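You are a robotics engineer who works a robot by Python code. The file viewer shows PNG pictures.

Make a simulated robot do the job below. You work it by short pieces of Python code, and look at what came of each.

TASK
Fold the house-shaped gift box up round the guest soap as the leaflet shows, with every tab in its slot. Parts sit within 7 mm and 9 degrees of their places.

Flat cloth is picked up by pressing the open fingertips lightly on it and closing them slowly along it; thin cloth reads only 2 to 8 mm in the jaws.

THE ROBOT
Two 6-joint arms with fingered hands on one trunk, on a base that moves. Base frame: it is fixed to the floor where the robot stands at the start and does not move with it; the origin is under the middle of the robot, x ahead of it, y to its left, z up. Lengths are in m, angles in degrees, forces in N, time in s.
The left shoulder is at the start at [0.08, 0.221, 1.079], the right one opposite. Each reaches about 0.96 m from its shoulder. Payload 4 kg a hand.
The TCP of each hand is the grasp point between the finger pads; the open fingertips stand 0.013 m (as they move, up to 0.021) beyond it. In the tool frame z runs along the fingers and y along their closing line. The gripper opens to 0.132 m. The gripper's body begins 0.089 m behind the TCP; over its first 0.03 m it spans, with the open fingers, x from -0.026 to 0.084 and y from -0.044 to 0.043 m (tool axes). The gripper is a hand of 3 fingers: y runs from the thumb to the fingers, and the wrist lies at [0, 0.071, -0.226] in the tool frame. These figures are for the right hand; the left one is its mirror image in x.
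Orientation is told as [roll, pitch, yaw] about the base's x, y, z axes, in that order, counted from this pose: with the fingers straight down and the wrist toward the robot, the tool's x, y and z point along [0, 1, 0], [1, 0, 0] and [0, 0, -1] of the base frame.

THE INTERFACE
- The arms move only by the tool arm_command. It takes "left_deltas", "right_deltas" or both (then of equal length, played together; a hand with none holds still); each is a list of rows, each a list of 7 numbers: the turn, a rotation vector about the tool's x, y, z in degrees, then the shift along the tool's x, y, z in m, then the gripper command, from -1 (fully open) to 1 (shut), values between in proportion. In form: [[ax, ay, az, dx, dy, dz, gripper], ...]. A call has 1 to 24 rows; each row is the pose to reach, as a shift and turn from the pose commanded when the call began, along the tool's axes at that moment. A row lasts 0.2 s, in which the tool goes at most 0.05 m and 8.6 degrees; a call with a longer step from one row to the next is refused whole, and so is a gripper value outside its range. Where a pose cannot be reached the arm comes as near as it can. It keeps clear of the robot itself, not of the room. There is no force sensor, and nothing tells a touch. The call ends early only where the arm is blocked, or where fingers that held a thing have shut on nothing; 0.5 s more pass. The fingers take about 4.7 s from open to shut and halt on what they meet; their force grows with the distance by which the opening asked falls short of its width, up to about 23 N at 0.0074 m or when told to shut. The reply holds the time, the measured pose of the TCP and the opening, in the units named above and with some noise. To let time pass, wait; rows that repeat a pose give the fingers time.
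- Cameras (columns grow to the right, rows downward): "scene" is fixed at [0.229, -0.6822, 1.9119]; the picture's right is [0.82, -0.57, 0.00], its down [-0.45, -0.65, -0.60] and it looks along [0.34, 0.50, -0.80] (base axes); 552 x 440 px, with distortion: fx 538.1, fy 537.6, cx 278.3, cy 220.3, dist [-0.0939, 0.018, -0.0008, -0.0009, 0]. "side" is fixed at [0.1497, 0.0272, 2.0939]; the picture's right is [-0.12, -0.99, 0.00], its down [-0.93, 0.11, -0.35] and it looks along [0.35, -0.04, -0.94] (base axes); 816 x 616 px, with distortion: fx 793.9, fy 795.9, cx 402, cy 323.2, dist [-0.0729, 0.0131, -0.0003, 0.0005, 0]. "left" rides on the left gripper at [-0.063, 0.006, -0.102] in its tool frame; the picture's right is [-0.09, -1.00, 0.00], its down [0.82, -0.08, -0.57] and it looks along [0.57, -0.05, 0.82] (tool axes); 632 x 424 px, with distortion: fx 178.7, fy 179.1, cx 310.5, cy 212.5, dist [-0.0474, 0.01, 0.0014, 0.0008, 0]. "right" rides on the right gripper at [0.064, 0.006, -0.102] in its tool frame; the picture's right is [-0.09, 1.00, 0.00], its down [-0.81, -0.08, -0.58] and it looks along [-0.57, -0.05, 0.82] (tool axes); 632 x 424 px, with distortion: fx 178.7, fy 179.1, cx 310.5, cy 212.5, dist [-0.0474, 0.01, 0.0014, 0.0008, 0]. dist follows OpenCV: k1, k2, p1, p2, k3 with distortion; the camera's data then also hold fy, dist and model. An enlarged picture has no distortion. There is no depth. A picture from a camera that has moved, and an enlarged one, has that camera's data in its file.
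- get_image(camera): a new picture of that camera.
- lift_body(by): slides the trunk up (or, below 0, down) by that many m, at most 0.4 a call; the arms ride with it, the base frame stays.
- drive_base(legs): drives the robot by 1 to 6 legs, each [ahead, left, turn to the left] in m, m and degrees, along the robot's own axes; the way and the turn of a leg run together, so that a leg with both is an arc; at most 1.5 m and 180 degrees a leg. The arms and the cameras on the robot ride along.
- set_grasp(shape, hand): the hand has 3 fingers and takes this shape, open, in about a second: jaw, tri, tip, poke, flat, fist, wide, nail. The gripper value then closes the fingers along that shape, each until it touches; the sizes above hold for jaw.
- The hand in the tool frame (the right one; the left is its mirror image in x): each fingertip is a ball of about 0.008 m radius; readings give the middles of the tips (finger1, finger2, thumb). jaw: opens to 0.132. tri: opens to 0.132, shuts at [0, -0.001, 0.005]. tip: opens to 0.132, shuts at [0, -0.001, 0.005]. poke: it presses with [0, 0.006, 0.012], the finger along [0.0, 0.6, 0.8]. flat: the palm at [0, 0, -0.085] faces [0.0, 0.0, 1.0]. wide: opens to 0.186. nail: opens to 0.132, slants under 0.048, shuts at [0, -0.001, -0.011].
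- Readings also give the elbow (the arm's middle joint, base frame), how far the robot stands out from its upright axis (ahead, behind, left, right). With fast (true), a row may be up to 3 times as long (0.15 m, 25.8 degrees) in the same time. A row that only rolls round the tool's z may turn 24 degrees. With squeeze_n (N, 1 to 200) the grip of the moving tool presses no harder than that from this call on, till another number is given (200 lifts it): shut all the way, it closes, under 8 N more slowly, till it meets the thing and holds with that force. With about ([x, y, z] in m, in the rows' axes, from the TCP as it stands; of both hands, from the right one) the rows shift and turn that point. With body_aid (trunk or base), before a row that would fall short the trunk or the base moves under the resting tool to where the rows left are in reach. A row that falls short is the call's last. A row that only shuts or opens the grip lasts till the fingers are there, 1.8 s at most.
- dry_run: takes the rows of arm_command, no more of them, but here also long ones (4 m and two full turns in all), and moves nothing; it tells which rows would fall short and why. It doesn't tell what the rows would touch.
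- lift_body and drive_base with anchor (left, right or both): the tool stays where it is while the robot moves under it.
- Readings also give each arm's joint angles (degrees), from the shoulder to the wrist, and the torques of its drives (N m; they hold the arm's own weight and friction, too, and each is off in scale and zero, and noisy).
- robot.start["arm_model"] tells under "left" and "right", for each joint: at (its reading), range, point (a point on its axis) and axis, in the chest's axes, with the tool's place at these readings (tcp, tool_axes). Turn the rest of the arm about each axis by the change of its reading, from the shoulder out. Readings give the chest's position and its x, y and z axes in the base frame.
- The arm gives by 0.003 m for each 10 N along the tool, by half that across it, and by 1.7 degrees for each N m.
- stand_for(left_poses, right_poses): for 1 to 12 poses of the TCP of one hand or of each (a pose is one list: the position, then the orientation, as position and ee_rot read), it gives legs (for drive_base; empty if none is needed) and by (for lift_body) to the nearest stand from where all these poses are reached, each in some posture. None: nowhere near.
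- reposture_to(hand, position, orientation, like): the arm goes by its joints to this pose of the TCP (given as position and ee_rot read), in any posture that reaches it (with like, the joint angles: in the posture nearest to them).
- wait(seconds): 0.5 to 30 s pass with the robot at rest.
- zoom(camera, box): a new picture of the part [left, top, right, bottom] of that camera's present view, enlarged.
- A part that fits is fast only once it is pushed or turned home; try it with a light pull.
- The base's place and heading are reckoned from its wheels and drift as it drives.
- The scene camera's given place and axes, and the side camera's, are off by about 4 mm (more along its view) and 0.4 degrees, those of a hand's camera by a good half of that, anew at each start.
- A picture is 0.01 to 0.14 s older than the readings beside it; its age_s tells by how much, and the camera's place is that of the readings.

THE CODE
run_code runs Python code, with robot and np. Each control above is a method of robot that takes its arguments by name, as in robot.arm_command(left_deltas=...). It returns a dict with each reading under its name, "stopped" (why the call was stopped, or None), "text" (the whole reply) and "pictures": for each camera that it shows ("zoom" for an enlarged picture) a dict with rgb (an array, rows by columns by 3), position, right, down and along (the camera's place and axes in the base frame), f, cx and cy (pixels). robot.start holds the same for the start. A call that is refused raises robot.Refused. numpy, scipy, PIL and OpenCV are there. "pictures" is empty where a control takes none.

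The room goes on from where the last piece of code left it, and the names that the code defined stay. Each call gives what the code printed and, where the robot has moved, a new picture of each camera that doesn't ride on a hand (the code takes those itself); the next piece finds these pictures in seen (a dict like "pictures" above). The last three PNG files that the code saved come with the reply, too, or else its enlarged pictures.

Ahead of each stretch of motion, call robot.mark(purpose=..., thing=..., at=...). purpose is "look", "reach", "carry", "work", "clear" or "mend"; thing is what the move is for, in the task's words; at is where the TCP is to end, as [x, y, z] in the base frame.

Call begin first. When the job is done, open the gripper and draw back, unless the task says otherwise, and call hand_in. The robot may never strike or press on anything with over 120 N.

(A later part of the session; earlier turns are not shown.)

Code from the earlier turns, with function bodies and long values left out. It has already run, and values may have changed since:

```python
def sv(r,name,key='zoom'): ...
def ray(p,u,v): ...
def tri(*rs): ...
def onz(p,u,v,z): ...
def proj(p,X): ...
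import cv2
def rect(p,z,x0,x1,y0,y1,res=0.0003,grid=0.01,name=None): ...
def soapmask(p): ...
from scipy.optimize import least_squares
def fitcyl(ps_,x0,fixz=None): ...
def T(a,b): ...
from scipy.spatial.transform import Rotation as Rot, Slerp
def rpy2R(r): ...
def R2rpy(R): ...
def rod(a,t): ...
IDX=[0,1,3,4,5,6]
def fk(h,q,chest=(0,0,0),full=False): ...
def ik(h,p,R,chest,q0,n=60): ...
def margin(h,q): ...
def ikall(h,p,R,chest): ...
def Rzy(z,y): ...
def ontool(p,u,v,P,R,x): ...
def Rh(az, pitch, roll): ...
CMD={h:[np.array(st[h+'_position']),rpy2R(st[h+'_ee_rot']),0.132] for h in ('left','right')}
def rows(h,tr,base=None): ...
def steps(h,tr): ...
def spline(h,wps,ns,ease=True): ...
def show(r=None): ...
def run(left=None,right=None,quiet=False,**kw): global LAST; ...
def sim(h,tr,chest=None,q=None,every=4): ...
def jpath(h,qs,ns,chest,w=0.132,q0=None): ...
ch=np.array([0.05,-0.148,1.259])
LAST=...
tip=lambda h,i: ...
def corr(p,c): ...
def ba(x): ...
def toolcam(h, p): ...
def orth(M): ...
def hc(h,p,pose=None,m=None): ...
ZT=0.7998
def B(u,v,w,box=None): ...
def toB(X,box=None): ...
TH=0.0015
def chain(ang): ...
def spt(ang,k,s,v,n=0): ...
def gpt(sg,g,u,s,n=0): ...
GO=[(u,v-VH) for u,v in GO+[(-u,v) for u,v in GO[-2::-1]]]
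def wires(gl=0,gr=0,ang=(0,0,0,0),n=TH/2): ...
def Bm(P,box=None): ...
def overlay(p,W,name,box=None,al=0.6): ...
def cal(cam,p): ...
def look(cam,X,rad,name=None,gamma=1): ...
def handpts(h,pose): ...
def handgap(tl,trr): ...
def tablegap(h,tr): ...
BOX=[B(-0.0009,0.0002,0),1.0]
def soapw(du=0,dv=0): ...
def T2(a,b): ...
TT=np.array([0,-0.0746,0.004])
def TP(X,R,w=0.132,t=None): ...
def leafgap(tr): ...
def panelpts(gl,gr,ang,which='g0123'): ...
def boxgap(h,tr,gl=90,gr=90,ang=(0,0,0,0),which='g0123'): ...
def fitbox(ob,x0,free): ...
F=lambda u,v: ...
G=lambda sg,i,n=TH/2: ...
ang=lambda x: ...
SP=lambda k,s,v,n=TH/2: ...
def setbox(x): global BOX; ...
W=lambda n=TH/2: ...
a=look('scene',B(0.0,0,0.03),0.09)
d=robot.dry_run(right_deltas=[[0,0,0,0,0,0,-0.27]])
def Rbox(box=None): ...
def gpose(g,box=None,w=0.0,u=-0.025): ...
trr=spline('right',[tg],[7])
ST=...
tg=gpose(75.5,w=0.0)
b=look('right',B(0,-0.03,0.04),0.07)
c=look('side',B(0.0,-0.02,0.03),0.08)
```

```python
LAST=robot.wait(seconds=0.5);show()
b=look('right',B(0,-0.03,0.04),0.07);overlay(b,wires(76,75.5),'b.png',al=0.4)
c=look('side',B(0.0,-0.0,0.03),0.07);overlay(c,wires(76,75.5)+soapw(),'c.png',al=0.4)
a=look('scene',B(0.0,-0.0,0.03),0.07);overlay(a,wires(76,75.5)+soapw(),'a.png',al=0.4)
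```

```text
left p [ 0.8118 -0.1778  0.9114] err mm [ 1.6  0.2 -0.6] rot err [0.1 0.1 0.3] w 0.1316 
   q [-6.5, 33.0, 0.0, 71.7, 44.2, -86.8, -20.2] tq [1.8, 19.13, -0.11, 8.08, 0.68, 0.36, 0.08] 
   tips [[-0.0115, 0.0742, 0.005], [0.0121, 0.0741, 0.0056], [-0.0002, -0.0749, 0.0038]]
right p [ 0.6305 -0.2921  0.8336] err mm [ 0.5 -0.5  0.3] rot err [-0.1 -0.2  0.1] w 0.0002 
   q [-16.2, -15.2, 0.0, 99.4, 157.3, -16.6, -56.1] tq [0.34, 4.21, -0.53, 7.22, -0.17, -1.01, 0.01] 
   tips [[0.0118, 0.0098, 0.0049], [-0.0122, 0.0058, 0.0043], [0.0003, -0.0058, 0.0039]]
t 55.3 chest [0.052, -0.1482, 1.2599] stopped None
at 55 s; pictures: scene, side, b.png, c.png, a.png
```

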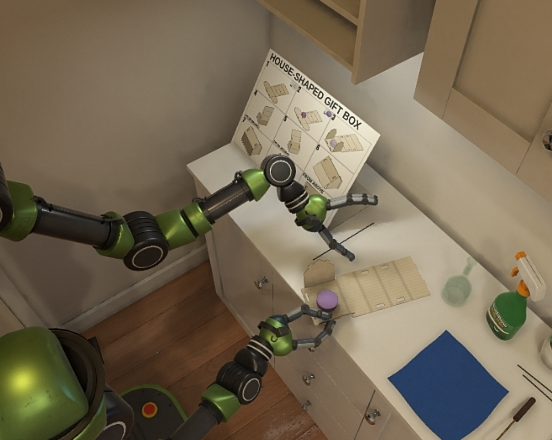

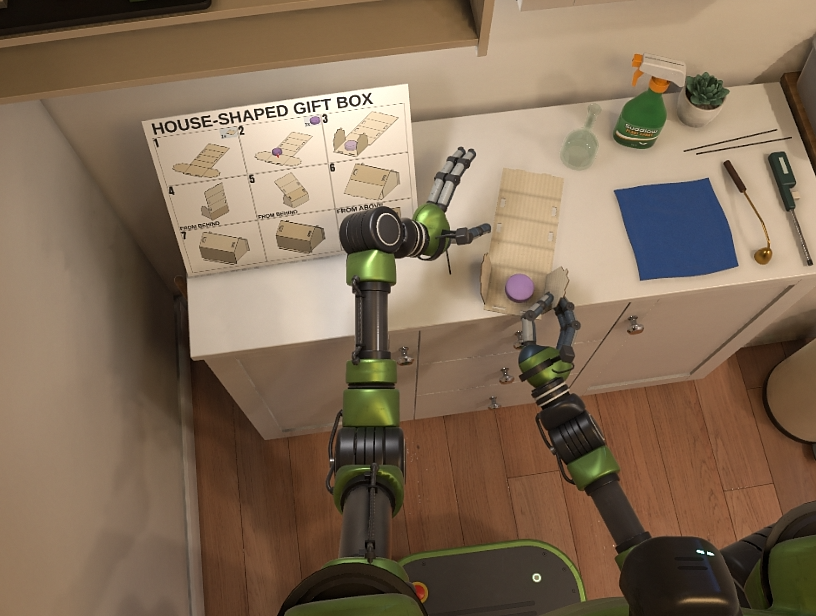

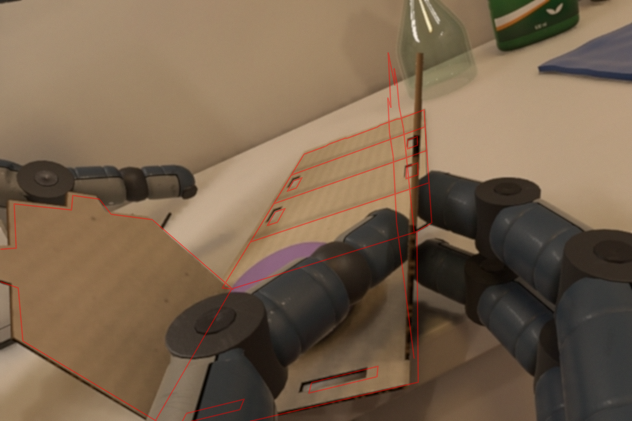

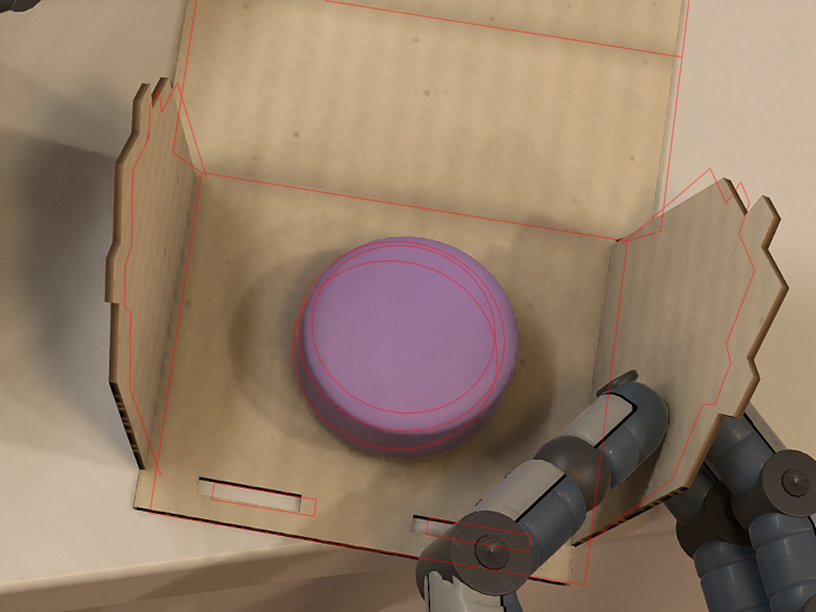

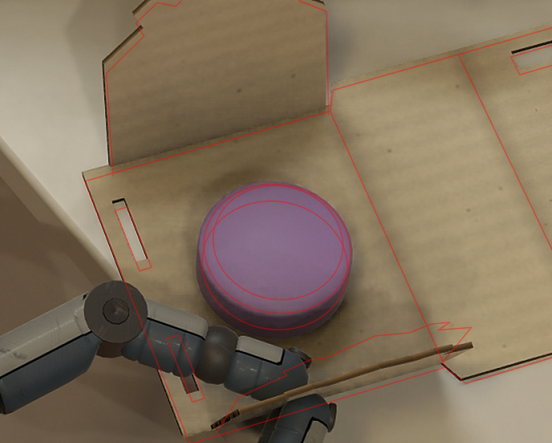

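```python
ST=fitbox([(c,F(-.0481,.0504),134,507),(c,F(-.0481,-.0504),569,583),(c,G(-1,0),573,543),(c,G(-1,1),688,487),(c,G(-1,6),782,287),(c,G(-1,11),722,179),(c,G(-1,12),614,242),(c,G(1,0),146,466),(c,G(1,1),117,383),(c,G(1,6),122,164),(c,G(1,11),168,78),
 (a,F(-.0481,.0504),83,172),(a,G(1,1),104,62),(a,G(1,11),327,17),(a,G(-1,11),472,342),(a,G(-1,1),211,425),(a,SP(0,.004,-.0578),462,379)],ST,['x','y','yaw','gl','gr']);setbox(ST)
def fitsoap(ps_,fix=None):
    cons=[]
    for p in ps_:
        m=cv2.morphologyEx(soapmask(p).astype(np.uint8),cv2.MORPH_OPEN,np.ones((3,3),np.uint8))
        cons.append(max(cv2.findContours(m,cv2.RETR_EXTERNAL,cv2.CHAIN_APPROX_NONE)[0],key=cv2.contourArea)[:,0].astype(float))
    A=np.linspace(0,2*np.pi,48,endpoint=False);D=np.c_[np.cos(A),np.sin(A)];t=np.linspace(0,2*np.pi,120)
    def f(x):
        u,v,h,R=x;P=Bm(np.vstack([np.c_[u+rr*np.cos(t),v+rr*np.sin(t),np.full(len(t),TH+zz)] for rr,zz in [(R-.003,0),(R,.003),(R,h-.003),(R-.003,h)]]))
        return np.concatenate([((proj(p,P)@D.T).max(0)-(c_@D.T).max(0))*((P[0]-p['position'])@p['along'])/p['f']*1e3 for p,c_ in zip(ps_,cons)]+[[(h-0.0205)*3e3,(R-0.0238)*3e3]])
    s=least_squares(f,[0,0,.02,.024],x_scale=.001,loss='soft_l1',f_scale=0.3);return np.round(s.x*1e3,1),np.std(s.fun)
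print(fitsoap([a,c]))
def gframe(g,box=None):
    return Bm(gpt(-1,g,0,0),box),Rbox(box)@rod([1,0,0],-g)
def attach():
    global GRP
    o,R=gframe(ST['gr']);GRP=(R.T@(CMD['right'][0]-o),R.T@CMD['right'][1])
def held(g,box):
    o,R=gframe(g,box);return [o+R@GRP[0],R@GRP[1],0.0]
attach();print(GRP[0])
BN=[np.array([0.678,-0.285,ZT]),3.0,0,0]
def lerpbox(a,b,s): return [a[0]+(b[0]-a[0])*s]+[a[i]+(b[i]-a[i])*s for i in (1,2,3)]
def ease(n): return 0.5-0.5*np.cos(np.pi*np.arange(1,n+1)/n)
trr=[held(ST['gr']+(100-ST['gr'])*s,lerpbox(BOX,BN,s)) for s in ease(13)]
sim('right',trr);print(tablegap('right',trr))
Rgl=Rh(-62,8,-30)
def lpush(g,box,gap=0): return TP(Bm(gpt(1,g,0.0,0.058,-(0.0095+gap)),box),Rgl)
tl=spline('left',[TP(Bm([0.06,0.115,0.06],BN),Rh(-55,10,-32)),lpush(76,BN,0.014),lpush(85,BN),lpush(97,BN)],[7,6,3,3])
print(leafgap(tl),tablegap('left',tl),handgap(tl,trr));sim('left',tl,every=0)
sb=BOX;g_=[]
for i,s_ in enumerate(ease(13)):
    BOX=lerpbox(sb,BN,s_);g_.append(boxgap('left',[tl[i]],76,80)[0])
BOX=sb;print(g_)
N=len(tl);print(robot.dry_run(left_deltas=rows('left',tl),right_deltas=rows('right',trr+[trr[-1]]*(N-13)))['text'])
```

```text
{'x': 0.6714, 'y': -0.2405, 'yaw': -18.4499, 'gl': 76.2355, 'gr': 68.0186} res mm [ 0.2  0.2 -0.1  1.2 -0.8  1.4 -1.1  0.9  0.8  0.9  1.2  0.8  0.1  1.7  0.3  1.1 -0.  -0.   0.4  0.   0.9  0.1 -0.1 -0.1  0.3  0.9  0.  -3.2 -0.7  0.7  7.5
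 -4.9 -1.1  0.6]
(array([ 1.4, -2.9, 20.7, 22.6]), np.float64(1.91617874065802))
[-0.0231 -0.0349  0.0012]
0 [ 0.63  -0.292  0.833] [-16. -15.  99. 155. -16. -54.] wrist [ 0.395 -0.294  0.816] elbow [ 0.071 -0.386  0.888]
4 [ 0.64  -0.305  0.835] [ -7. -15. 102. 104. -24. -10.] wrist [ 0.405 -0.335  0.831] elbow [ 0.069 -0.377  0.888]
8 [ 0.652 -0.321  0.835] [  4. -13. 103.  79. -44.   1.] wrist [ 0.427 -0.39   0.851] elbow [ 0.085 -0.366  0.886]
12 [ 0.657 -0.329  0.835] [  8. -11. 103.  73. -53.  -1.] wrist [ 0.438 -0.413  0.859] elbow [ 0.098 -0.365  0.885]
right margin 8.6 err 2e-05 max dq 15.3
[11 12 12 13 13 13 14 15 15 16 16 16 16]
[ 43  42  42  44  48  53  59  67  79  93 106 116 122 127 131 134 136 138 138] [42 44 46 48 50 50 51 50 48 46 44 42 42 45 48 49 50 50 50] [145 146 147 147 146 145 144 141 134 124 115 106  99  92  85  80  76  73  72]
left margin 18.2 err 1e-05 max dq 2.2
[np.int64(32), np.int64(32), np.int64(32), np.int64(32), np.int64(33), np.int64(34), np.int64(34), np.int64(33), np.int64(30), np.int64(27), np.int64(23), np.int64(18), np.int64(12)]
every row is in reach
left fingertips at the last pose, as now bent (base frame): [[0.742, -0.22, 0.992], [0.759, -0.209, 0.981], [0.676, -0.233, 0.859]]
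right fingertips at the last pose, as now bent (base frame): [[0.663, -0.334, 0.849], [0.663, -0.338, 0.825], [0.661, -0.323, 0.833]]
at 55 s; pictures: scene, side
```

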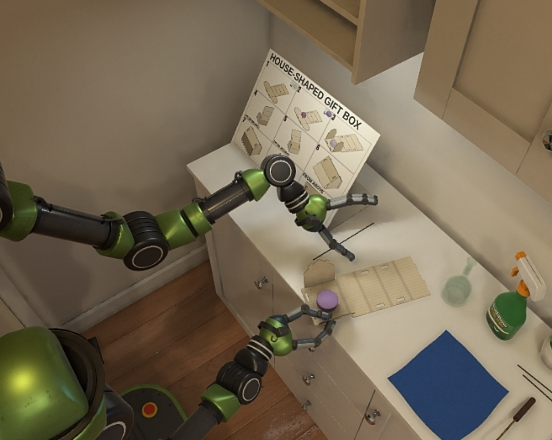

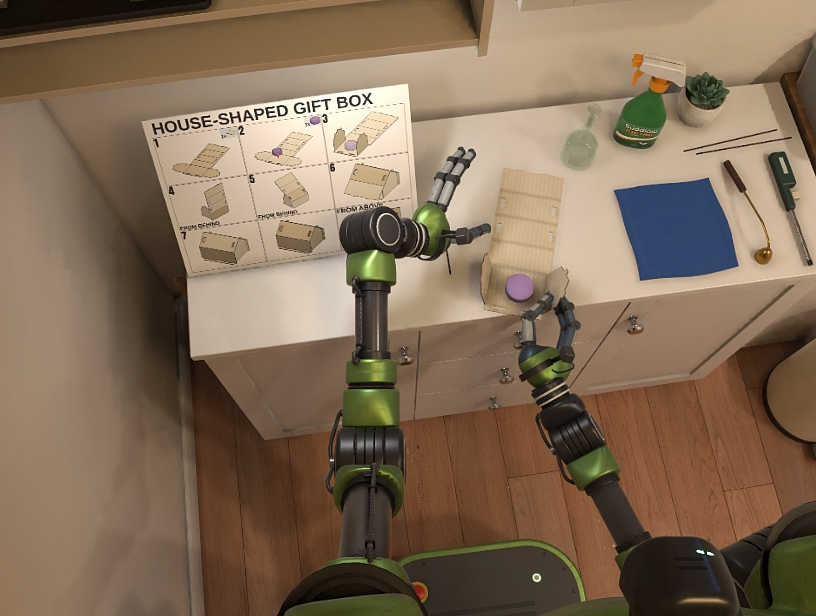

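```python
ST=fitbox([(c,F(-.0481,.0504),134,507),(c,F(-.0481,-.0504),569,583),(c,G(-1,0),573,543),(c,G(-1,1),688,487),(c,G(-1,6),782,287),(c,G(-1,11),722,179),(c,G(-1,12),614,242),(c,G(1,0),146,466),(c,G(1,1),117,383),(c,G(1,6),122,164),(c,G(1,11),168,78),
 (a,F(-.0481,.0504),83,172),(a,G(1,1),104,62),(a,G(1,11),327,17),(a,SP(0,.004,-.0578),462,379)],ST,['x','y','yaw','gl','gr']);setbox(ST);attach()
trr=[held(ST['gr']+(100-ST['gr'])*s,lerpbox(BOX,BN,s)) for s in ease(14)]
tl=spline('left',[TP(Bm([0.06,0.115,0.06],BN),Rh(-55,10,-32)),lpush(76,BN,0.012)],[7,7])
robot.mark(purpose='work',thing='right gable of the gift box',at=trr[-1][0].tolist())
run(left=tl,right=trr)
ST.update(x=BN[0][0],y=BN[0][1],yaw=3.0,gr=100);setbox(ST)
def views(X=(0,0,0.04),rad=0.07,al=0.4,cams=('scene','right','side')):
    global a,b,c
    out=[]
    for cam,n in zip(cams,'abc'):
        p=look(cam,Bm(X),rad);overlay(p,W(),n+'.png',al=al);out.append(p)
    a,b,c=out
views()
```

```text
{'x': 0.6721, 'y': -0.2405, 'yaw': -18.0365, 'gl': 76.3579, 'gr': 68.2899} res mm [ 0.5  0.   0.2  0.4 -0.5  0.5 -1.  -0.2  0.4 -0.3  0.7 -0.3 -0.2  0.7  0.4  0.9  0.2 -0.1  0.5 -0.1  0.6 -0.2  0.2  0.   0.6  1.   0.1 -3.6 -0.4 -0.1]
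left p [ 0.7091 -0.1865  0.9158] err mm [ 0.2  1.  -0.4] rot err [-0.1 -0.1  0.5] w 0.1316 
   q [-6.0, 22.0, 0.0, 88.2, 48.5, -96.4, -27.9] tq [1.68, 15.75, -0.24, 7.38, 0.78, 0.36, 0.05] 
   tips [[-0.0115, 0.0742, 0.005], [0.0121, 0.0741, 0.0056], [-0.0002, -0.0749, 0.0038]]
right p [ 0.6567 -0.3283  0.8343] err mm [ 0.6  0.5 -0.4] rot err [ 0.1  0.  -0.1] w 0.0002 
   q [7.9, -11.1, 0.0, 103.1, 73.9, -52.3, -1.2] tq [0.0, 5.31, -0.88, 6.7, 0.46, 0.21, 0.07] 
   tips [[0.0118, 0.0098, 0.0049], [-0.0122, 0.0058, 0.0043], [0.0003, -0.0058, 0.0039]]
t 58.6 chest [0.0517, -0.1483, 1.2599] stopped None
at 59 s; pictures: scene, side, a.png, b.png, c.png
```

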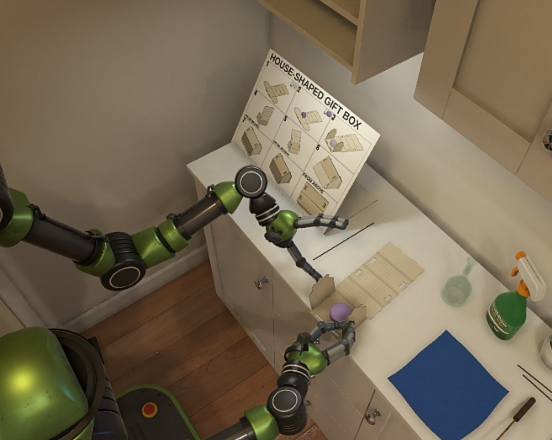

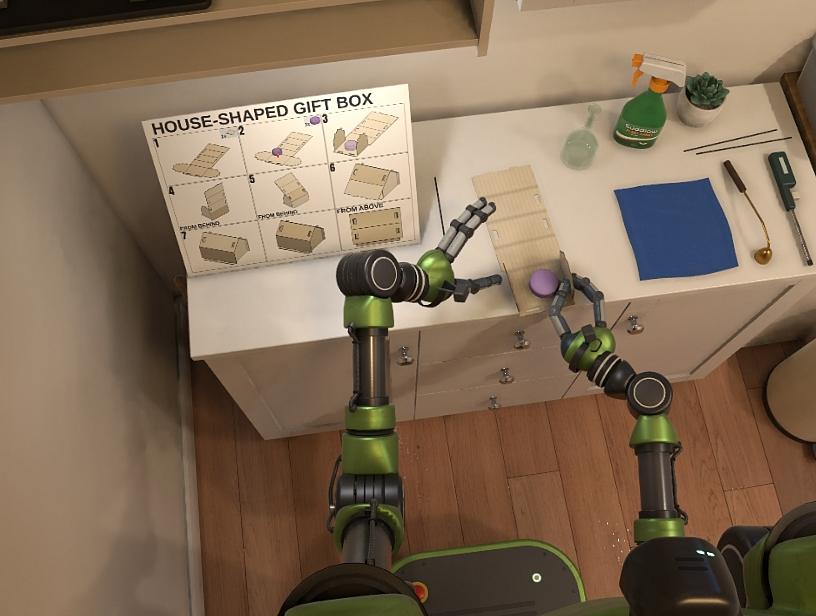

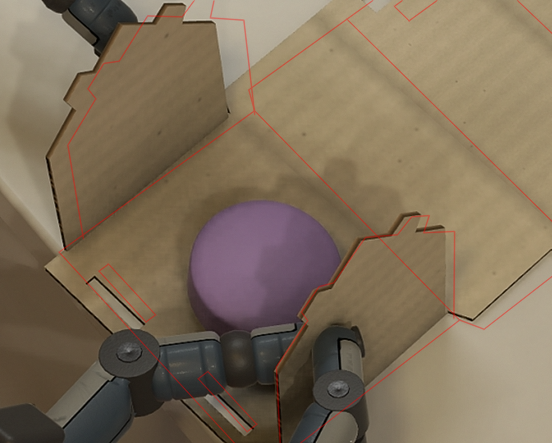

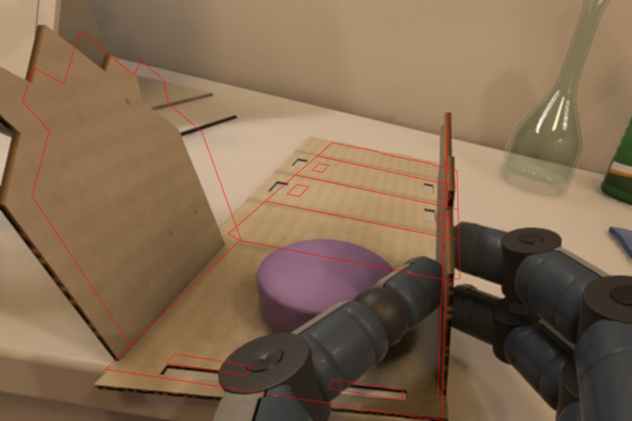

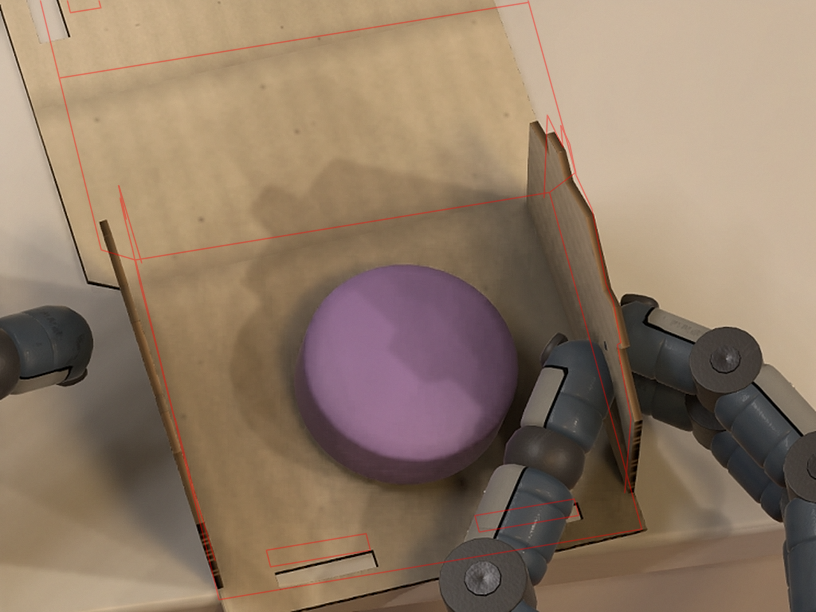

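```python
ST=fitbox([(c,F(-.0481,-.0504),646,528),(c,G(-1,0),629,490),(c,G(-1,1),634,420),(c,G(-1,11),530,124),(c,G(1,0),222,586),(c,G(1,1),204,522),(c,G(1,11),108,221),(c,SP(0,.004,.0578),86,281),(c,F(-.038,.013),373,550),(c,F(-.038,.0368),276,573),
 (a,F(-.0481,.0504),44,268),(a,G(1,0),66,250),(a,G(1,1),48,158),(a,G(1,6),120,25),(a,G(1,11),217,23),(a,G(1,12),229,112),(a,SP(0,.004,-.0578),470,318),(a,G(-1,11,-TH/2),446,228),(a,G(-1,6,-TH/2),360,241)],ST,['x','y','yaw','gl','gr']);setbox(ST);attach()
print(fitsoap([c]))
tl=spline('left',[lpush(78,BOX),lpush(90,BOX),lpush(104,BOX)],[3,3,4])
trr=[held(ST['gr']+(104-ST['gr'])*s,BOX) for s in ease(10)]
robot.mark(purpose='work',thing='left gable of the gift box',at=tl[-1][0].tolist())
run(left=tl,right=trr)
ST.update(gl=104,gr=104);views()
```

```text
{'x': 0.674, 'y': -0.283, 'yaw': 6.8776, 'gl': 76.1024, 'gr': 99.3568} res mm [-0.1  0.3 -0.7  1.   0.3  0.3 -0.  -0.4  0.4  0.5 -0.2  0.2 -0.6 -0.2  0.3  0.4 -0.2  0.3 -0.5  0.3  0.1 -0.6  0.6  0.4  0.5  0.2  0.8 -0.1 -0.5 -0.1  0.
  1.5  0.7 -0.2 -0.2 -0.6  0.6 -0.6]
(array([ 1.9, -6.2, 19.9, 22.4]), np.float64(0.9221405167057697))
left p [ 0.7056 -0.2247  0.923 ] err mm [ 1.7  0.7 -0.7] rot err [-0.  -0.1  0.4] w 0.1316 
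   q [-10.3, 22.4, 0.0, 89.0, 47.3, -94.2, -24.4] tq [1.24, 16.09, -0.18, 7.97, 0.75, 0.43, 0.1] 
   tips [[-0.0115, 0.0742, 0.005], [0.0121, 0.0741, 0.0056], [-0.0002, -0.0749, 0.0038]]
right p [ 0.6563 -0.3266  0.8343] err mm [ 0.5 -0.6  0.2] rot err [ 0.3  0.3 -0.1] w 0.0002 
   q [7.1, -11.3, 0.0, 104.0, 69.6, -51.5, -1.3] tq [-0.23, 5.04, -0.62, 7.58, 0.33, 0.18, 0.12] 
   tips [[0.0118, 0.0098, 0.0049], [-0.0122, 0.0058, 0.0043], [0.0003, -0.0058, 0.0039]]
t 61.1 chest [0.0517, -0.1485, 1.2599] stopped None
at 61 s; pictures: scene, side, a.png, b.png, c.png
```

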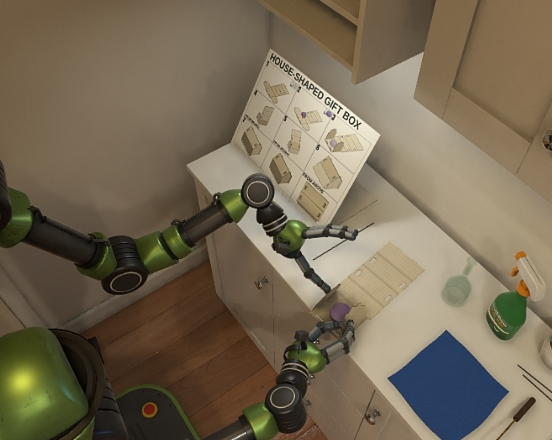

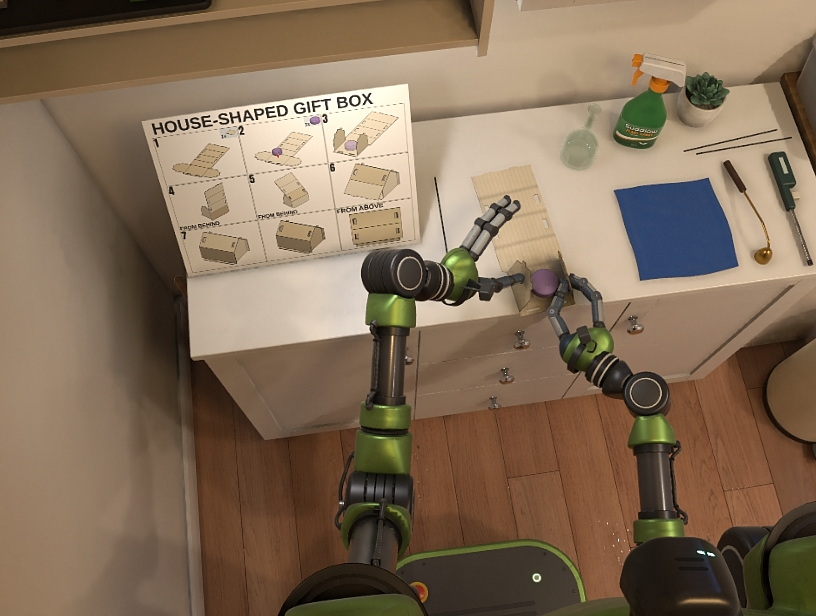

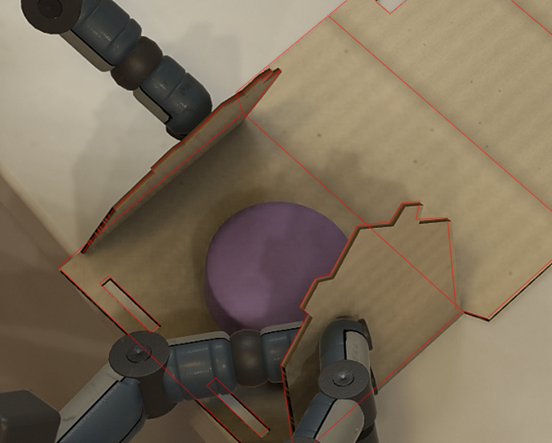

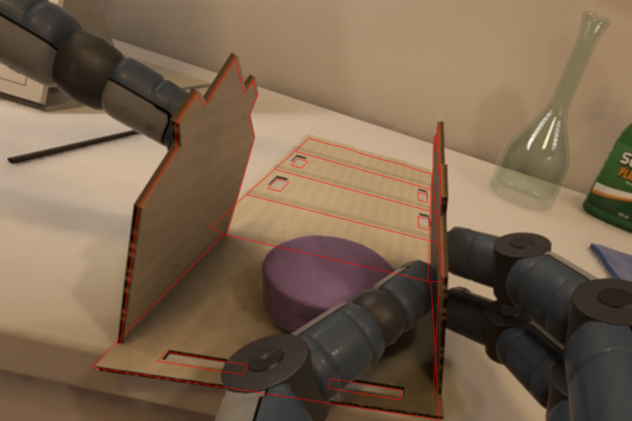

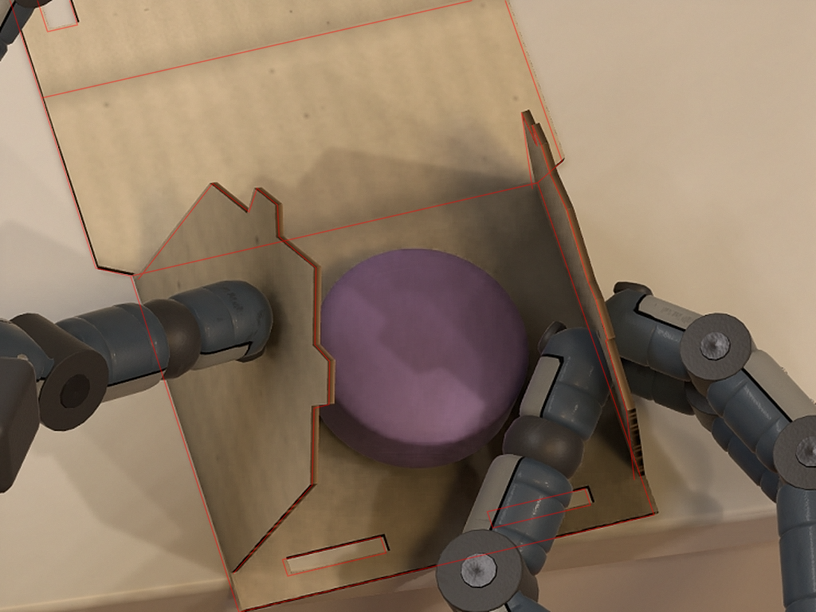

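```python
tl=spline('left',[lpush(92,BOX),lpush(86,BOX,0.006)],[4,3])
trr=[held(104-12*s,BOX) for s in ease(7)]
run(left=tl,right=trr)
ST.update(gl=91.5,gr=92);views()
```

```text
left p [ 0.7026 -0.2013  0.9209] err mm [ 1.6 -0.1 -1. ] rot err [-0.1 -0.1  0.3] w 0.1316 
   q [-7.7, 21.3, 0.0, 90.3, 48.1, -96.1, -25.8] tq [2.08, 16.12, -0.27, 7.69, 0.71, 0.29, 0.12] 
   tips [[-0.0115, 0.0742, 0.005], [0.0121, 0.0741, 0.0056], [-0.0002, -0.0749, 0.0038]]
right p [ 0.6565 -0.3328  0.8349] err mm [-0.1  0.4 -0.3] rot err [-0.1  0.2  0. ] w 0.0002 
   q [9.2, -10.7, 0.0, 101.9, 80.1, -53.6, -0.1] tq [-0.21, 4.73, -0.62, 6.7, 0.53, 0.07, 0.01] 
   tips [[0.0118, 0.0098, 0.0049], [-0.0122, 0.0058, 0.0043], [0.0003, -0.0058, 0.0039]]
t 63.1 chest [0.0517, -0.1485, 1.2599] stopped None
at 63 s; pictures: scene, side, a.png, b.png, c.png
```

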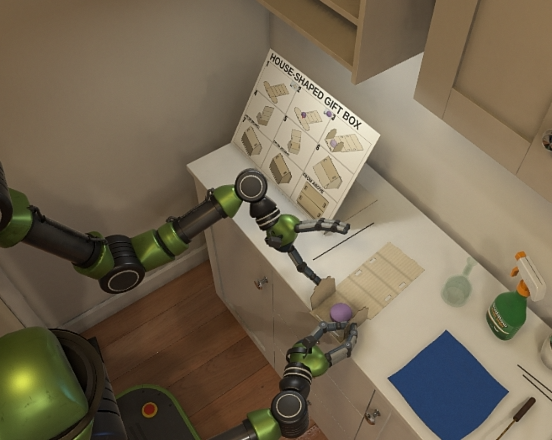

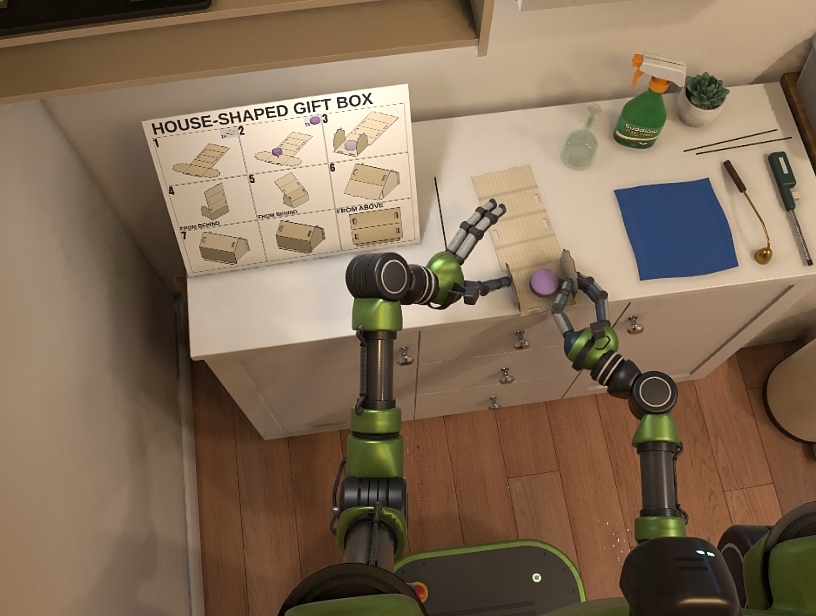

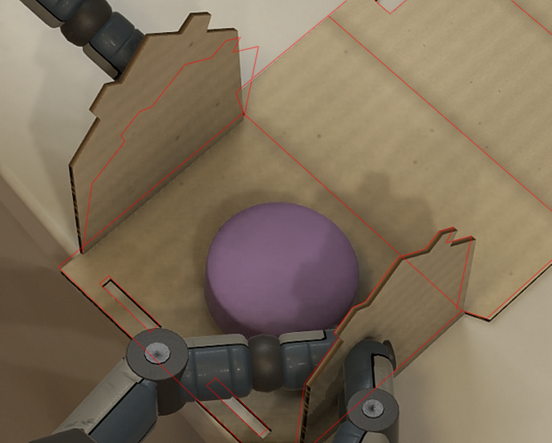

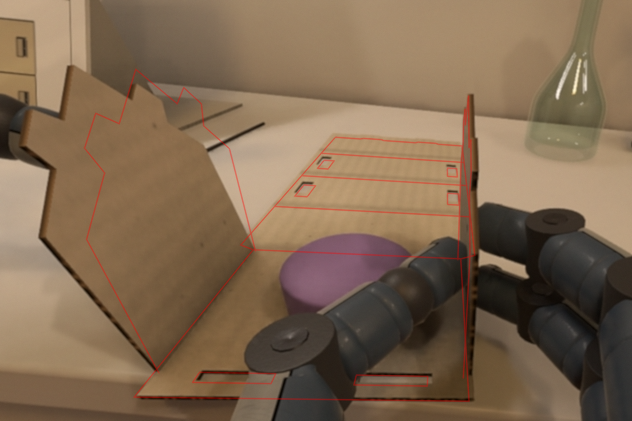

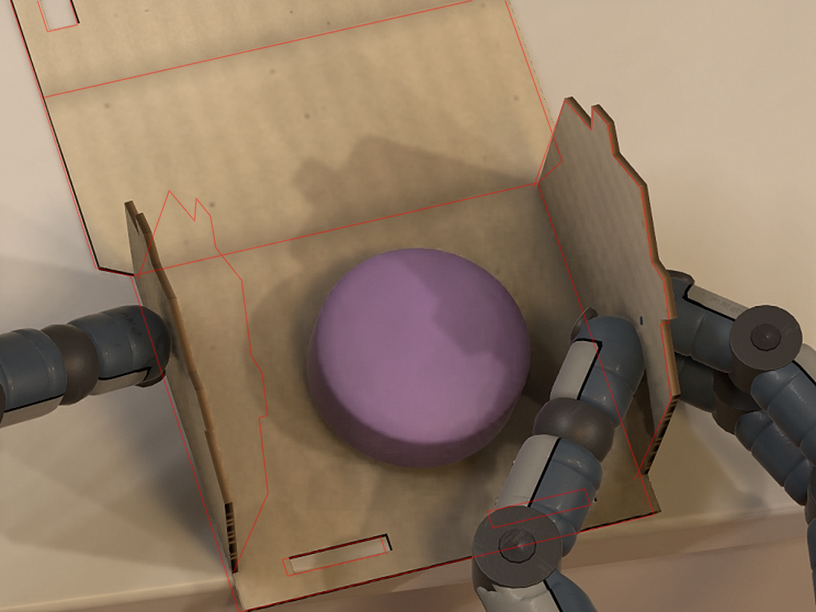

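```python
ST=fitbox([(c,G(1,1),232,503),(c,G(1,11),132,202),(a,G(1,1),71,165),(a,G(1,6),145,37),(a,G(1,11),239,31),(b,G(1,1),47,238),(b,G(1,6),77,66)],ST,['gl'])
X=tip('left',2)
look('left',X,0.02,'a.png');look('side',X,0.02,'b.png')
print(fitsoap([a,c]))
overlay(c,W()+soapw(),'c.png',al=0.4)
```

```text
{'gl': 80.7349} res mm [-0.9 -0.1 -0.5 -0.5  0.2  0.2  1.8 -0.6 -0.4 -0.6 -0.1  0.2  0.1  0.5]
(array([ 1.4, -5.5, 21.4, 22.1]), np.float64(2.700011530348844))
at 63 s; pictures: a.png, b.png, c.png
```

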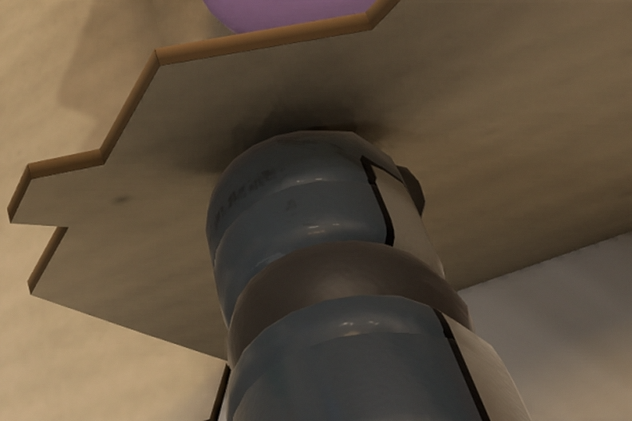

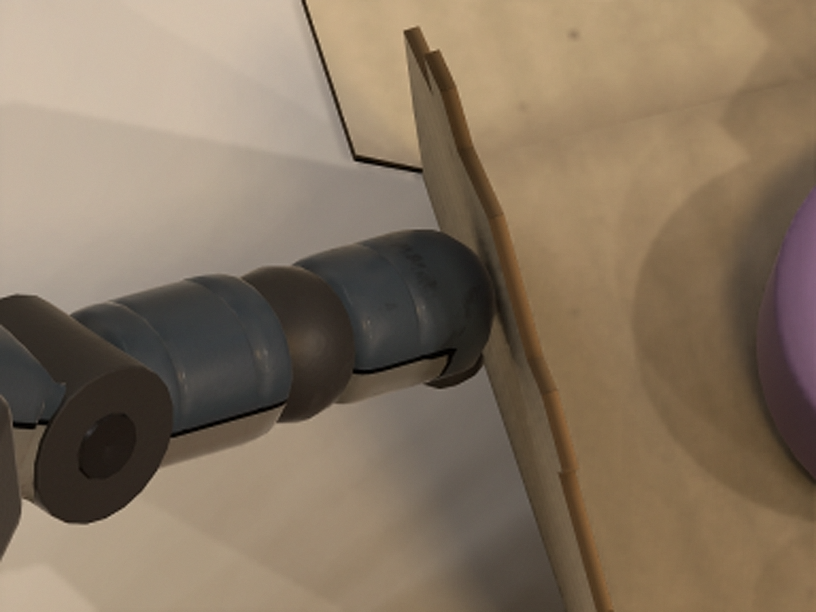

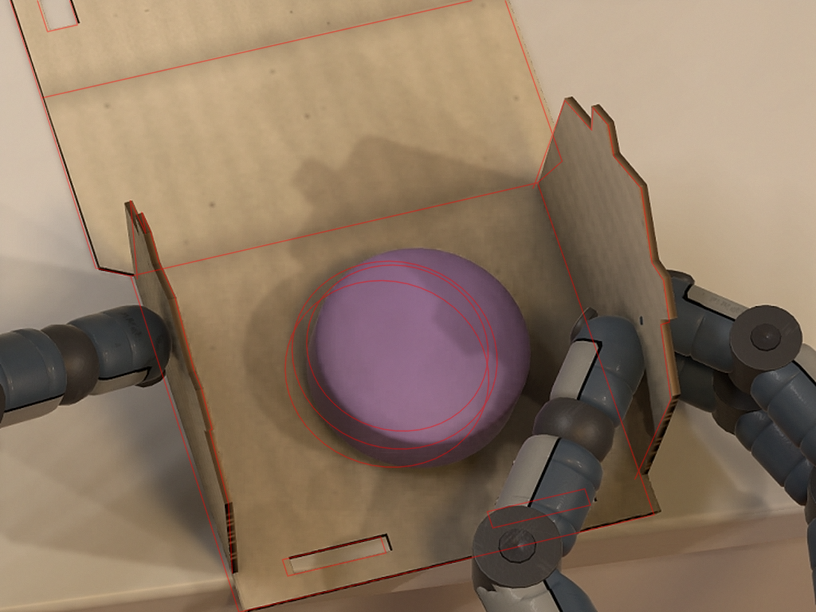

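```python
tl=spline('left',[lpush(95,BOX),lpush(107,BOX),lpush(117.5,BOX),lpush(117.5,BOX),lpush(104,BOX),lpush(90,BOX),lpush(76,BOX,0.003)],[2,2,3,2,2,2,2])
robot.mark(purpose='work',thing='left gable of the gift box',at=lpush(117.5,BOX)[0].tolist())
run(left=tl)
ST.update(gl=90);views()
```

```text
left p [ 0.7004 -0.1939  0.9182] err mm [ 0.2  0.7 -0.1] rot err [-0.1 -0.1  0.4] w 0.1316 
   q [-6.9, 20.9, 0.0, 90.3, 48.3, -96.4, -26.6] tq [1.91, 15.96, -0.08, 7.42, 0.75, 0.41, 0.05] 
   tips [[-0.0115, 0.0742, 0.005], [0.0121, 0.0741, 0.0056], [-0.0002, -0.0749, 0.0038]]
right p [ 0.6564 -0.3326  0.8348] err mm [-0.2  0.6 -0.4] rot err [-0.1  0.3  0. ] w 0.0002 
   q [9.2, -10.7, 0.0, 101.9, 80.1, -53.6, -0.1] tq [0.2, 5.06, -0.8, 6.78, 0.38, -0.04, 0.13] 
   tips [[0.0121, 0.0093, 0.0046], [-0.0123, 0.0066, 0.0061], [0.0003, -0.0058, 0.0039]]
t 66.5 chest [0.0517, -0.1484, 1.2599] stopped None
at 66 s; pictures: scene, side, a.png, b.png, c.png
```

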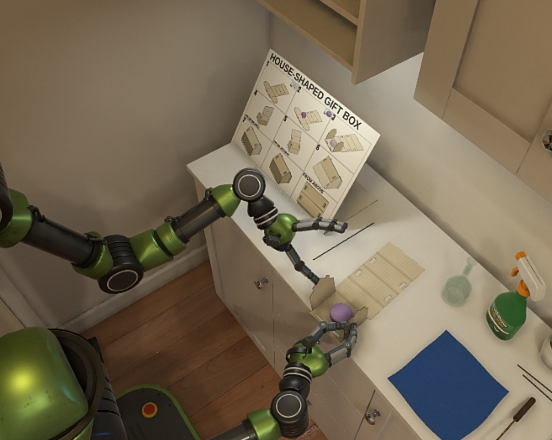

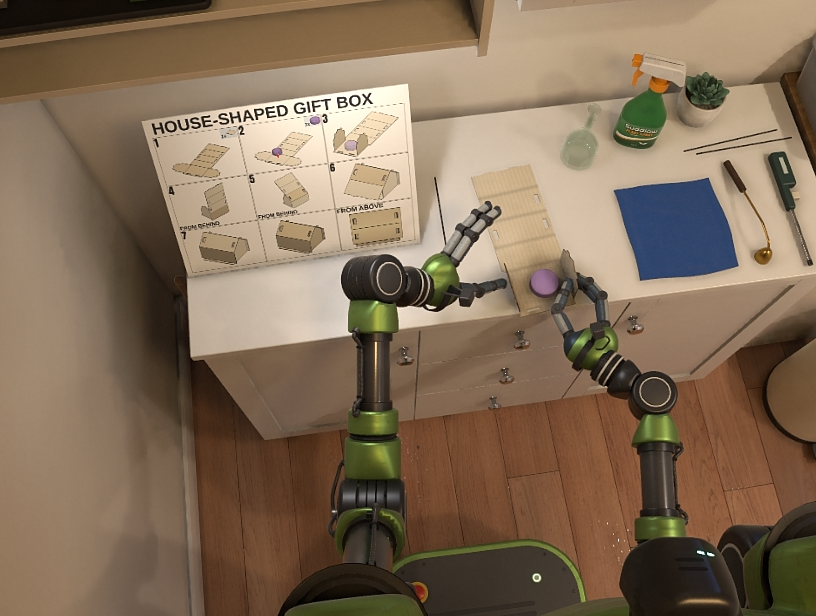

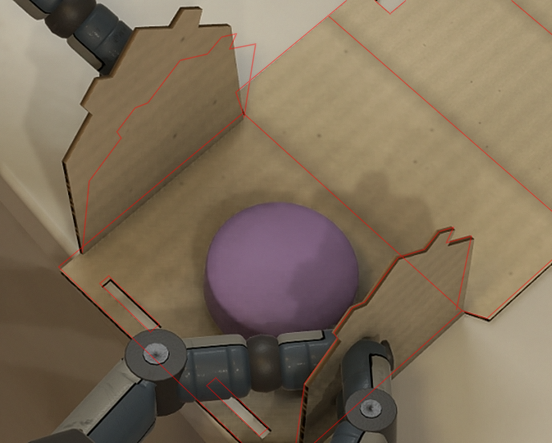

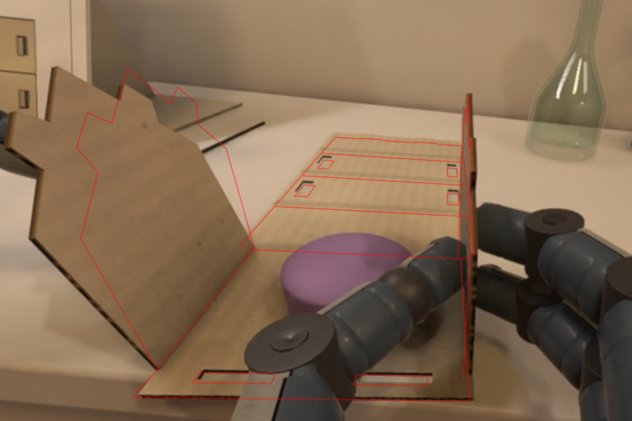

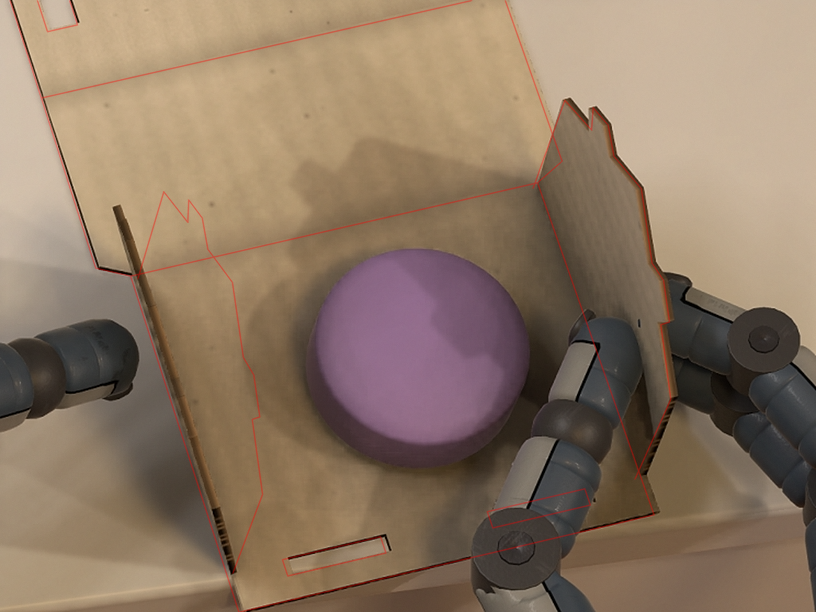

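```python
ST=fitbox([(c,G(1,1),219,507),(c,G(1,11),120,206),(a,G(1,1),64,162),(a,G(1,6),134,31),(a,G(1,11),231,27),(b,G(1,1),36,239),(b,G(1,6),56,67)],ST,['gl'])
def handpts(h,pose):
    p,R,w=pose;sg=1 if h=='right' else -1;y=w/2+0.0085;S_=[]
    def seg(a,b,r,n=5):
        for t in np.linspace(0,1,n): S_.append([*(np.array(a)*(1-t)+np.array(b)*t),r])
    Y=[0.008,0.030,0.046,0.0745]
    yk=np.interp(y,Y,[0.044,0.056,0.060,0.057]);y3=np.interp(y,Y,[0.026,0.043,0.055,0.070]);yt=np.interp(y,Y,[0.040,0.052,0.056,0.055])
    zk=np.interp(y,Y,[-0.040,-0.044,-0.047,-0.050]);z3=np.interp(y,Y,[-0.011,-0.014,-0.016,-0.018])
    for x in (sg*0.012,-sg*0.012):
        seg([x,y,0.005],[x,y3,z3],0.0082,4);seg([x,y3,z3],[x,yk,zk],0.0102,5);seg([x,yk,zk],[x,0.03,-0.092],0.012,4)
    seg([0,-y,0.004],[0,-yt,zk],0.0088,8);seg([0,-yt,zk],[0,-0.03,-0.09],0.0125,4)
    for yy in (-0.018,0,0.018): S_.append([0,yy,-0.112,0.03])
    seg([0,0,-0.135],[0,0.071,-0.226],0.04,4);S_.append([0,0.071,-0.226,0.058]);seg([sg*0.03,0.006,-0.115],[sg*0.07,0.006,-0.11],0.017,3)
    S_=np.array(S_);return p+S_[:,:3]@R.T,S_[:,3]
Xs=B(0.0,-0.004,0.0225+0.0088)
for az in (-20,-40,-60):
  for pit in (30,45):
    for roll in (-20,-45,-60):
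        R=Rh(az,pit,roll);t=[TP(Xs,R),TP(Xs+[0,0.006,0],R)];q,e=ik('left',t[0][0],R,ch,LAST['left_joint angles'])
        print(az,pit,roll,'box',boxgap('left',t,77,92),'hand',handgap(t,[CMD['right']]),'tab',tablegap('left',t),np.round(q[IDX]),round(e,4),'turn',round(np.degrees(Rot.from_matrix(Rgl.T@R).magnitude())))
```

```text
{'gl': 77.1671} res mm [-1.  -0.1 -0.7 -0.5  0.3 -0.5  1.8 -1.3  0.1 -0.9 -0.4  0.3  1.   0.9]
-20 30 -20 box [34 28] hand [22 27] tab [23 23] [-31.  26.  92.   8. -94.  27.] 0.0 turn 45
-20 30 -45 box [22 16] hand [22 27] tab [23 23] [-26.  20.  95.  24. -84.  40.] 0.0 turn 53
-20 30 -60 box [15 10] hand [22 27] tab [23 23] [-23.  17.  96.  33. -76.  47.] 0.0 turn 62
-20 45 -20 box [36 36] hand [22 27] tab [23 23] [ -30.   37.   78.   12. -106.   29.] 0.0 turn 53
-20 45 -45 box [30 25] hand [22 27] tab [23 23] [-25.  31.  84.  26. -97.  46.] 0.0 turn 62
-20 45 -60 box [23 18] hand [22 27] tab [23 23] [-23.  26.  88.  33. -90.  56.] 0.0 turn 71
-40 30 -20 box [22 17] hand [22 27] tab [23 23] [-26.  28.  88.  18. -97.   5.] 0.0 turn 30
-40 30 -45 box [11  6] hand [22 27] tab [23 23] [-20.  27.  85.  35. -93.  19.] 0.0 turn 37
-40 30 -60 box [ 4 -1] hand [22 27] tab [23 23] [-17.  25.  84.  45. -88.  26.] 0.0 turn 48
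-40 45 -20 box [36 30] hand [22 27] tab [23 23] [ -28.   39.   73.   15. -108.    8.] 0.0 turn 42
-40 45 -45 box [25 19] hand [22 27] tab [23 23] [ -22.   37.   74.   31. -104.   26.] 0.0 turn 48
-40 45 -60 box [17 12] hand [22 27] tab [23 23] [-19.  34.  75.  40. -99.  36.] 0.0 turn 57
-60 30 -20 box [16 11] hand [22 27] tab [23 23] [ -23.   34.   79.   24. -102.  -17.] 0.0 turn 24
-60 30 -45 box [5 1] hand [22 27] tab [23 23] [ -18.   36.   70.   40. -101.   -2.] 0.0 turn 27
-60 30 -60 box [-3 -4] hand [22 27] tab [23 23] [-15.  36.  65.  49. -99.   6.] 0.0 turn 38
-60 45 -20 box [33 27] hand [22 27] tab [23 23] [ -26.   44.   65.   15. -110.  -14.] 0.0 turn 38
-60 45 -45 box [24 18] hand [22 27] tab [23 23] [ -21.   45.   58.   31. -108.    4.] 0.0 turn 40
-60 45 -60 box [17 12] hand [22 27] tab [23 23] [ -18.   45.   56.   41. -106.   14.] 0.0 turn 48
at 66 s; pictures: none, as the robot has not moved
```

```python
Rn=Rh(-38,48,-60)
def tspline(wps,ns,t=None,h='left'):
    t=TT if t is None else t
    sav=CMD[h];CMD[h]=[sav[0]+sav[1]@t,sav[1],sav[2]]
    tr=spline(h,wps,ns);CMD[h]=sav
    return [[p-R@t,R,w] for p,R,w in tr]
tl=tspline([(B(0.003,0.083,0.094),Rh(-56,18,-37),0.132),(B(0,0.04,0.098),Rh(-48,33,-48),0.132),(B(0,-0.003,0.062),Rn,0.132),(B(0,-0.0055,0.0335),Rn,0.132)],[3,3,4,3])
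print(boxgap('left',tl,77,92),handgap(tl,[CMD['right']]),leafgap(tl),steps('left',tl));sim('left',tl,every=0)
assert boxgap('left',tl,77,92)[1:].min()>2
robot.mark(purpose='mend',thing='guest soap',at=tl[-1][0].tolist())
run(left=tl)
b=look('right',B(0,0,0.025),0.035,'b.png');a=look('scene',B(0,0,0.025),0.06,'a.png');c=look('left',B(0,0,0.02),0.06);overlay(c,W()+soapw(),'c.png',al=0.4)
```

```text
[ 6  5 11 11 10 23 32 38 38 34 29 25 22] [ 89  98 105 105  93  82  71  54  38  29  24  21  21] [133 132 130 122 122 125 125 123 120 115 114 113 112] (np.float64(0.01932413393129448), np.float64(8.369205821502474))
left margin 6.0 err 2e-05 max dq 10.0
left p [ 0.736  -0.252   0.8617] err mm [1.8 1.  0.5] rot err [0.1 0.2 0.3] w 0.1316 
   q [-20.2, 34.7, 0.0, 75.4, 38.6, -100.5, 40.2] tq [1.49, 19.07, -0.12, 7.47, 0.46, 0.35, 0.01] 
   tips [[-0.0115, 0.0742, 0.005], [0.0121, 0.0741, 0.0056], [-0.0002, -0.0749, 0.0038]]
right p [ 0.6565 -0.3329  0.8348] err mm [-0.1  0.3 -0.4] rot err [-0.1  0.2  0. ] w 0.0002 
   q [9.2, -10.7, 0.0, 101.9, 80.1, -53.6, -0.1] tq [0.27, 4.52, -0.84, 6.68, 0.35, -0.04, 0.13] 
   tips [[0.0121, 0.0093, 0.0046], [-0.0121, 0.0063, 0.0049], [0.0003, -0.0058, 0.0039]]
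t 69.5 chest [0.052, -0.1488, 1.2599] stopped None
at 69 s; pictures: scene, side, b.png, a.png, c.png
```

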